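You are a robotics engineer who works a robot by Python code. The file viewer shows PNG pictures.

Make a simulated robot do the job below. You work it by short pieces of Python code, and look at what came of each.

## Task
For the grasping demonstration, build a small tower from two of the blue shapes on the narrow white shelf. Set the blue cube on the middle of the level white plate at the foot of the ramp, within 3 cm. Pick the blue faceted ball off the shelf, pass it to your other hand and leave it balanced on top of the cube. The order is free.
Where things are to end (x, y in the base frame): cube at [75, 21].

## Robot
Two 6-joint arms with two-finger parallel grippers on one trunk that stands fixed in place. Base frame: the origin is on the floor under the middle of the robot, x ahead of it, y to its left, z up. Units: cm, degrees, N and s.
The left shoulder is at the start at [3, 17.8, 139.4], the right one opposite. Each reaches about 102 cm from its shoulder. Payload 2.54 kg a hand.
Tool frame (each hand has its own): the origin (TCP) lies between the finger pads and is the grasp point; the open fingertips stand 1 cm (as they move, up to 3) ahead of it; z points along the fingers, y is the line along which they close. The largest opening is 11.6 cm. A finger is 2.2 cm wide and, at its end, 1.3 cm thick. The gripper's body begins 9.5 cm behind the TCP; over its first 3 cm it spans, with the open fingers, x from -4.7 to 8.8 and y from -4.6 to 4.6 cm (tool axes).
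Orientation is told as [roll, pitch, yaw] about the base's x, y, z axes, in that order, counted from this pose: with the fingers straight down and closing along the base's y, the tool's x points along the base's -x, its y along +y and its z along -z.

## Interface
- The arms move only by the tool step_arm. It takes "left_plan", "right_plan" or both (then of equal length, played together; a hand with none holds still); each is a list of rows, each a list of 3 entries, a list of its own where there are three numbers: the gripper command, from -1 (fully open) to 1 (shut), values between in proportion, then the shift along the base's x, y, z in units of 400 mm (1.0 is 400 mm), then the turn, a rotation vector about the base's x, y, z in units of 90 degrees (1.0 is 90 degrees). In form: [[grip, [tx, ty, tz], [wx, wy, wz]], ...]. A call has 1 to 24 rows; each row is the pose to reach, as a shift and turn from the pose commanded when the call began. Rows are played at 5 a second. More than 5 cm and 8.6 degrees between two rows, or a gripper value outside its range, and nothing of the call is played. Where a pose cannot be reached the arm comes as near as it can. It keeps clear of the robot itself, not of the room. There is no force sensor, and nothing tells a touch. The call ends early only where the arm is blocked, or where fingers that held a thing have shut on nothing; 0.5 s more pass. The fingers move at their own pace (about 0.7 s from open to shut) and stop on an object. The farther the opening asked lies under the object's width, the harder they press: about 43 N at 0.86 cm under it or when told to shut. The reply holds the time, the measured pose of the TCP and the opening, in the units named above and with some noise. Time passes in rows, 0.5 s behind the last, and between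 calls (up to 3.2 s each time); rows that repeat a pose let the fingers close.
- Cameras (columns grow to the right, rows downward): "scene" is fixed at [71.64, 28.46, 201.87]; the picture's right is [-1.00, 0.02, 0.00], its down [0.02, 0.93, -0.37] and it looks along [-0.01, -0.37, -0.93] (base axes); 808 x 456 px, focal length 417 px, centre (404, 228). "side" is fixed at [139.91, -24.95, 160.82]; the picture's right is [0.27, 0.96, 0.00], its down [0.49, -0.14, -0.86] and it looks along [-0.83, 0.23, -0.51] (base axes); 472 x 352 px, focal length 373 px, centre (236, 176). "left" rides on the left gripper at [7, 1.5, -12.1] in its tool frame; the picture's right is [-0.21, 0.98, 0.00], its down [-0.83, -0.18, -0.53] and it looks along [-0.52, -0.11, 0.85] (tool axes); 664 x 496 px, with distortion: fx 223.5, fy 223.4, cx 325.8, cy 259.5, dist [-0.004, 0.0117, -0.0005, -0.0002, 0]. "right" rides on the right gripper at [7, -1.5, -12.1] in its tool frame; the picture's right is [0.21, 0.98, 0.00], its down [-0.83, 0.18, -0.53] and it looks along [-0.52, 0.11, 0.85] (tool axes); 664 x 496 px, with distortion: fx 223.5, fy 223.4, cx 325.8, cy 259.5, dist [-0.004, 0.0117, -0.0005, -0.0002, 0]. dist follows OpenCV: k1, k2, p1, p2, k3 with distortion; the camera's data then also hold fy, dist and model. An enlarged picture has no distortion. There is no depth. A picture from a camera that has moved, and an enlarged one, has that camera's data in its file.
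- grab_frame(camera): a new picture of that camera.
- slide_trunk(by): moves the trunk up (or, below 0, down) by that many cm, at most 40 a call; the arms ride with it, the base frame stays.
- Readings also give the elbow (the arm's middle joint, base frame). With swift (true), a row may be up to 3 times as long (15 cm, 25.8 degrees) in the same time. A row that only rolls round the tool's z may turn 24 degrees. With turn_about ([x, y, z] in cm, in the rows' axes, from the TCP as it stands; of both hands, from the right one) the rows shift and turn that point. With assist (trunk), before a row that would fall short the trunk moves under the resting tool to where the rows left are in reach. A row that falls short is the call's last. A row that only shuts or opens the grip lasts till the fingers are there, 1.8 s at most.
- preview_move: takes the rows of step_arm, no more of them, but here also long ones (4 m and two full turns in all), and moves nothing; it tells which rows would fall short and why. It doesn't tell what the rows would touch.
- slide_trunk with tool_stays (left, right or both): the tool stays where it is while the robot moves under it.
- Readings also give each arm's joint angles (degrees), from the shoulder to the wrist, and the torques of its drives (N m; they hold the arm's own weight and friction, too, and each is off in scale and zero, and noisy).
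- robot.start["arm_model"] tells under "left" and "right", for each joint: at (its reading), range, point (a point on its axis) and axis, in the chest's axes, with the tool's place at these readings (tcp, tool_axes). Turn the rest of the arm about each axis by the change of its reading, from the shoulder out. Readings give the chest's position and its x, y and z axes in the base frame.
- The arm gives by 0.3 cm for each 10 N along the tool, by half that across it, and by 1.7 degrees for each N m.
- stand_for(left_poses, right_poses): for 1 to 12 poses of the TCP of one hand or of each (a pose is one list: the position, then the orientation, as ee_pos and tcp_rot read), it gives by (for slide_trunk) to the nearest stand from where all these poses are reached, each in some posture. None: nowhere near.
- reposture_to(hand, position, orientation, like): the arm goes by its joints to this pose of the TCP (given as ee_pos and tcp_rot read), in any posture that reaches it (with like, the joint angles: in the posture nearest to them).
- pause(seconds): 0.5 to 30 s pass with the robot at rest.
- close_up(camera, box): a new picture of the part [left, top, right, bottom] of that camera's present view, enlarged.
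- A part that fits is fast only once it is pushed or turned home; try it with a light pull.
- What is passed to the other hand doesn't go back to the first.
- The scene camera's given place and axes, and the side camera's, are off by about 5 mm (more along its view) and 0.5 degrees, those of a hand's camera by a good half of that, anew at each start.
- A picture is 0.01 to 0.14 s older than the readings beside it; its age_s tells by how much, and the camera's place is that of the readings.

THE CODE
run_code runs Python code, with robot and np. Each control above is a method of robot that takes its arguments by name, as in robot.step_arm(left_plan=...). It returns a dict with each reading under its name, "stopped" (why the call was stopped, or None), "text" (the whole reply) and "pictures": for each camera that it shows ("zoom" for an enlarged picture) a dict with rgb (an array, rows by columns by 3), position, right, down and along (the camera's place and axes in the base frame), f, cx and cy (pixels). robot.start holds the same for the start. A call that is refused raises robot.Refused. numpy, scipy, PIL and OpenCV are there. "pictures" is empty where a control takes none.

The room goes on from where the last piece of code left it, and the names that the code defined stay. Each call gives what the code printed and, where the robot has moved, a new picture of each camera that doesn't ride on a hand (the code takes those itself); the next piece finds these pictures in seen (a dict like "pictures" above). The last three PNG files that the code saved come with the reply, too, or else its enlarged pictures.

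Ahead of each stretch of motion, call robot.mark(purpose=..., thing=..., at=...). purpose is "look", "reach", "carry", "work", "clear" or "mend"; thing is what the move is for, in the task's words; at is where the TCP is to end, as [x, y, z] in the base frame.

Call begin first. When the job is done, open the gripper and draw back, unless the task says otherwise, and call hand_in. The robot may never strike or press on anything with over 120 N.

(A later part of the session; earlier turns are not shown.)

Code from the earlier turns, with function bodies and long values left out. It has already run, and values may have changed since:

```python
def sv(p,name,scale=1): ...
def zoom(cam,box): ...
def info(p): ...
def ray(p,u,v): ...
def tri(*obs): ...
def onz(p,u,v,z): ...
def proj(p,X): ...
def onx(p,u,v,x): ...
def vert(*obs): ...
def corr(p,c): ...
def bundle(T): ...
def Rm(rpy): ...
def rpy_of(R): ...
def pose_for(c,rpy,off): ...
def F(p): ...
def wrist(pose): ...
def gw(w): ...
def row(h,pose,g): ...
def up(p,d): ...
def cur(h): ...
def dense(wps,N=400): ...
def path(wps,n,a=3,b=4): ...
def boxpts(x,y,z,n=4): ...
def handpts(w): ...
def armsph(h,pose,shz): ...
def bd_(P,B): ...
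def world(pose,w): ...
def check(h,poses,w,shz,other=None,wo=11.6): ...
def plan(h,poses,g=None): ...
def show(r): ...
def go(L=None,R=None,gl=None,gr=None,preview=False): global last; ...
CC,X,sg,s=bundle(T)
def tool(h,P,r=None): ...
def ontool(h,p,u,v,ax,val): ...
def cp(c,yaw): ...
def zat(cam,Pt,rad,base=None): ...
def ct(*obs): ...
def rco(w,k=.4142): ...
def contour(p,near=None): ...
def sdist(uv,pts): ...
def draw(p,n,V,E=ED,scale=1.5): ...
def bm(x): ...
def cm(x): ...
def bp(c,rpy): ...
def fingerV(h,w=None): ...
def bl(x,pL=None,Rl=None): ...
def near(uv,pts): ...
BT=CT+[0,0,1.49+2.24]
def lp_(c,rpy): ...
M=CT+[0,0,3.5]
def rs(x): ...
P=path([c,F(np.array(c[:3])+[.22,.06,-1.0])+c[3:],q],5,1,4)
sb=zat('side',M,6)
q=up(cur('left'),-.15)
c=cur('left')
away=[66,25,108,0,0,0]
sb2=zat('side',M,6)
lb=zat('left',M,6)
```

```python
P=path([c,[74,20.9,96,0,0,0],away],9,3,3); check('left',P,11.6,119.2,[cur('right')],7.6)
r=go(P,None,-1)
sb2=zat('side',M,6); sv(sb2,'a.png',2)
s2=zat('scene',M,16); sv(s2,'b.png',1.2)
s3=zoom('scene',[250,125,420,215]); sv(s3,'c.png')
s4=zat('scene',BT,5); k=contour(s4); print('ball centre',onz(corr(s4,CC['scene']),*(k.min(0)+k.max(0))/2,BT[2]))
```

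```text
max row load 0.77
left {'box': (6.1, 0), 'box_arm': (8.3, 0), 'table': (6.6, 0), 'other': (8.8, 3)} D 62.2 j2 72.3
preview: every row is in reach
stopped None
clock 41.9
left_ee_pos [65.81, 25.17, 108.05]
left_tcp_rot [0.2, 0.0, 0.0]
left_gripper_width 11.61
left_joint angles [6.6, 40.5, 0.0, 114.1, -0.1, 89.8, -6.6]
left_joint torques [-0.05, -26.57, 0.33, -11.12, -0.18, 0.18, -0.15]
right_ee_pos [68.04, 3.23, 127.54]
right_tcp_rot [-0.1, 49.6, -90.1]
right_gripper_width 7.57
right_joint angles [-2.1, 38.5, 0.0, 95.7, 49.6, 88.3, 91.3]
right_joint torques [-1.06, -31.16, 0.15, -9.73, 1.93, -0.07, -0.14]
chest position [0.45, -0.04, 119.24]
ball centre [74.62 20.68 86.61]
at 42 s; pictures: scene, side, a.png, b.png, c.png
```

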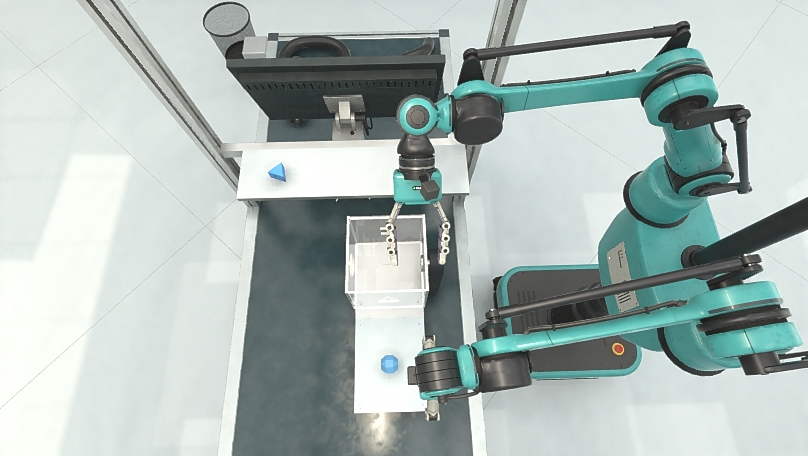

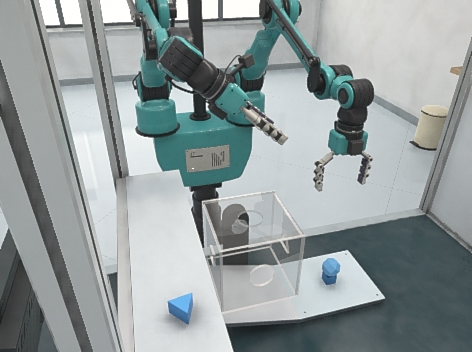

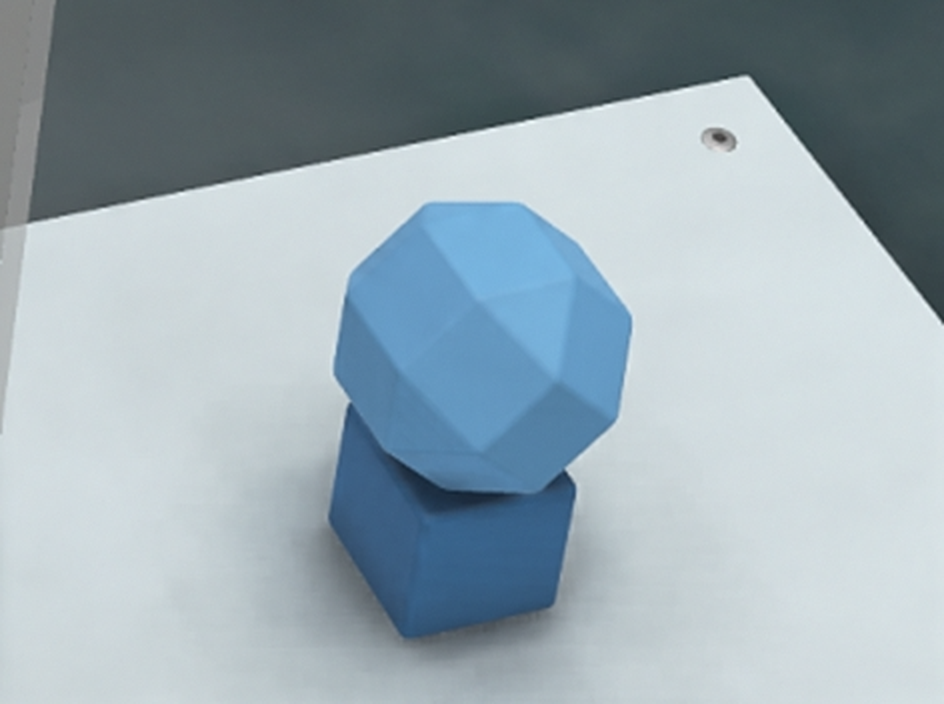

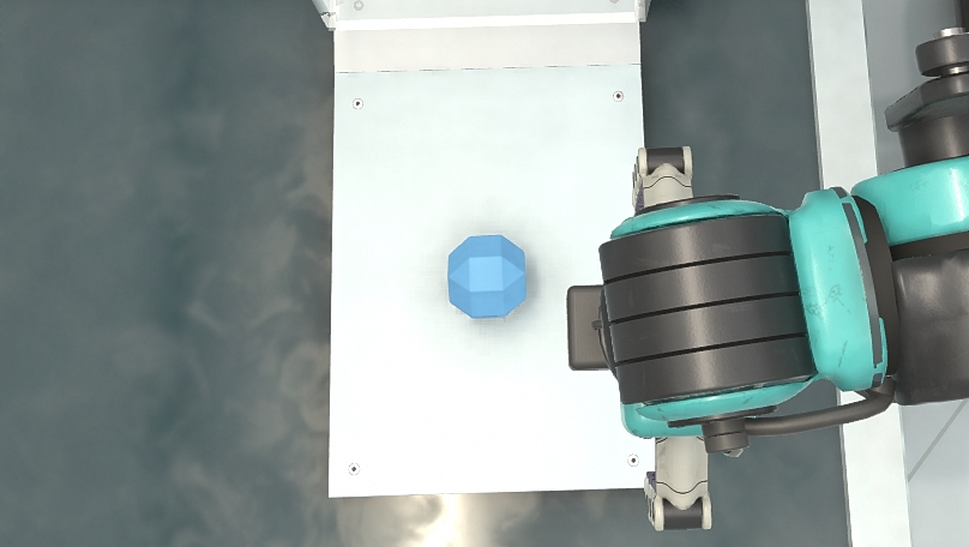

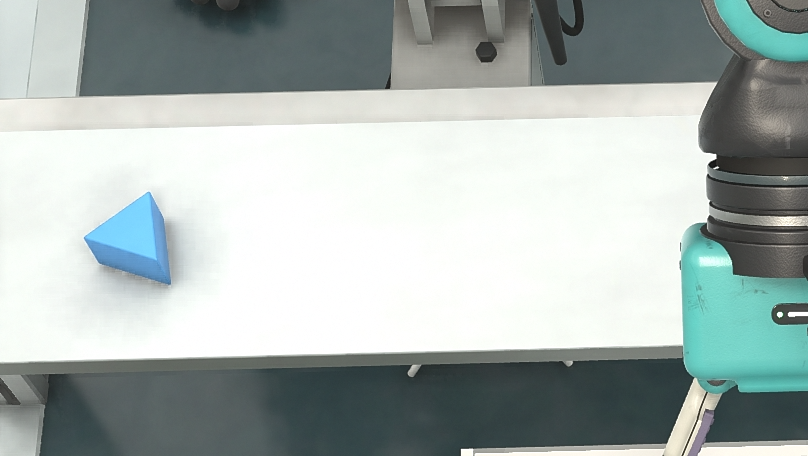

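Request:
hand_in()

```text
Handed in.
```

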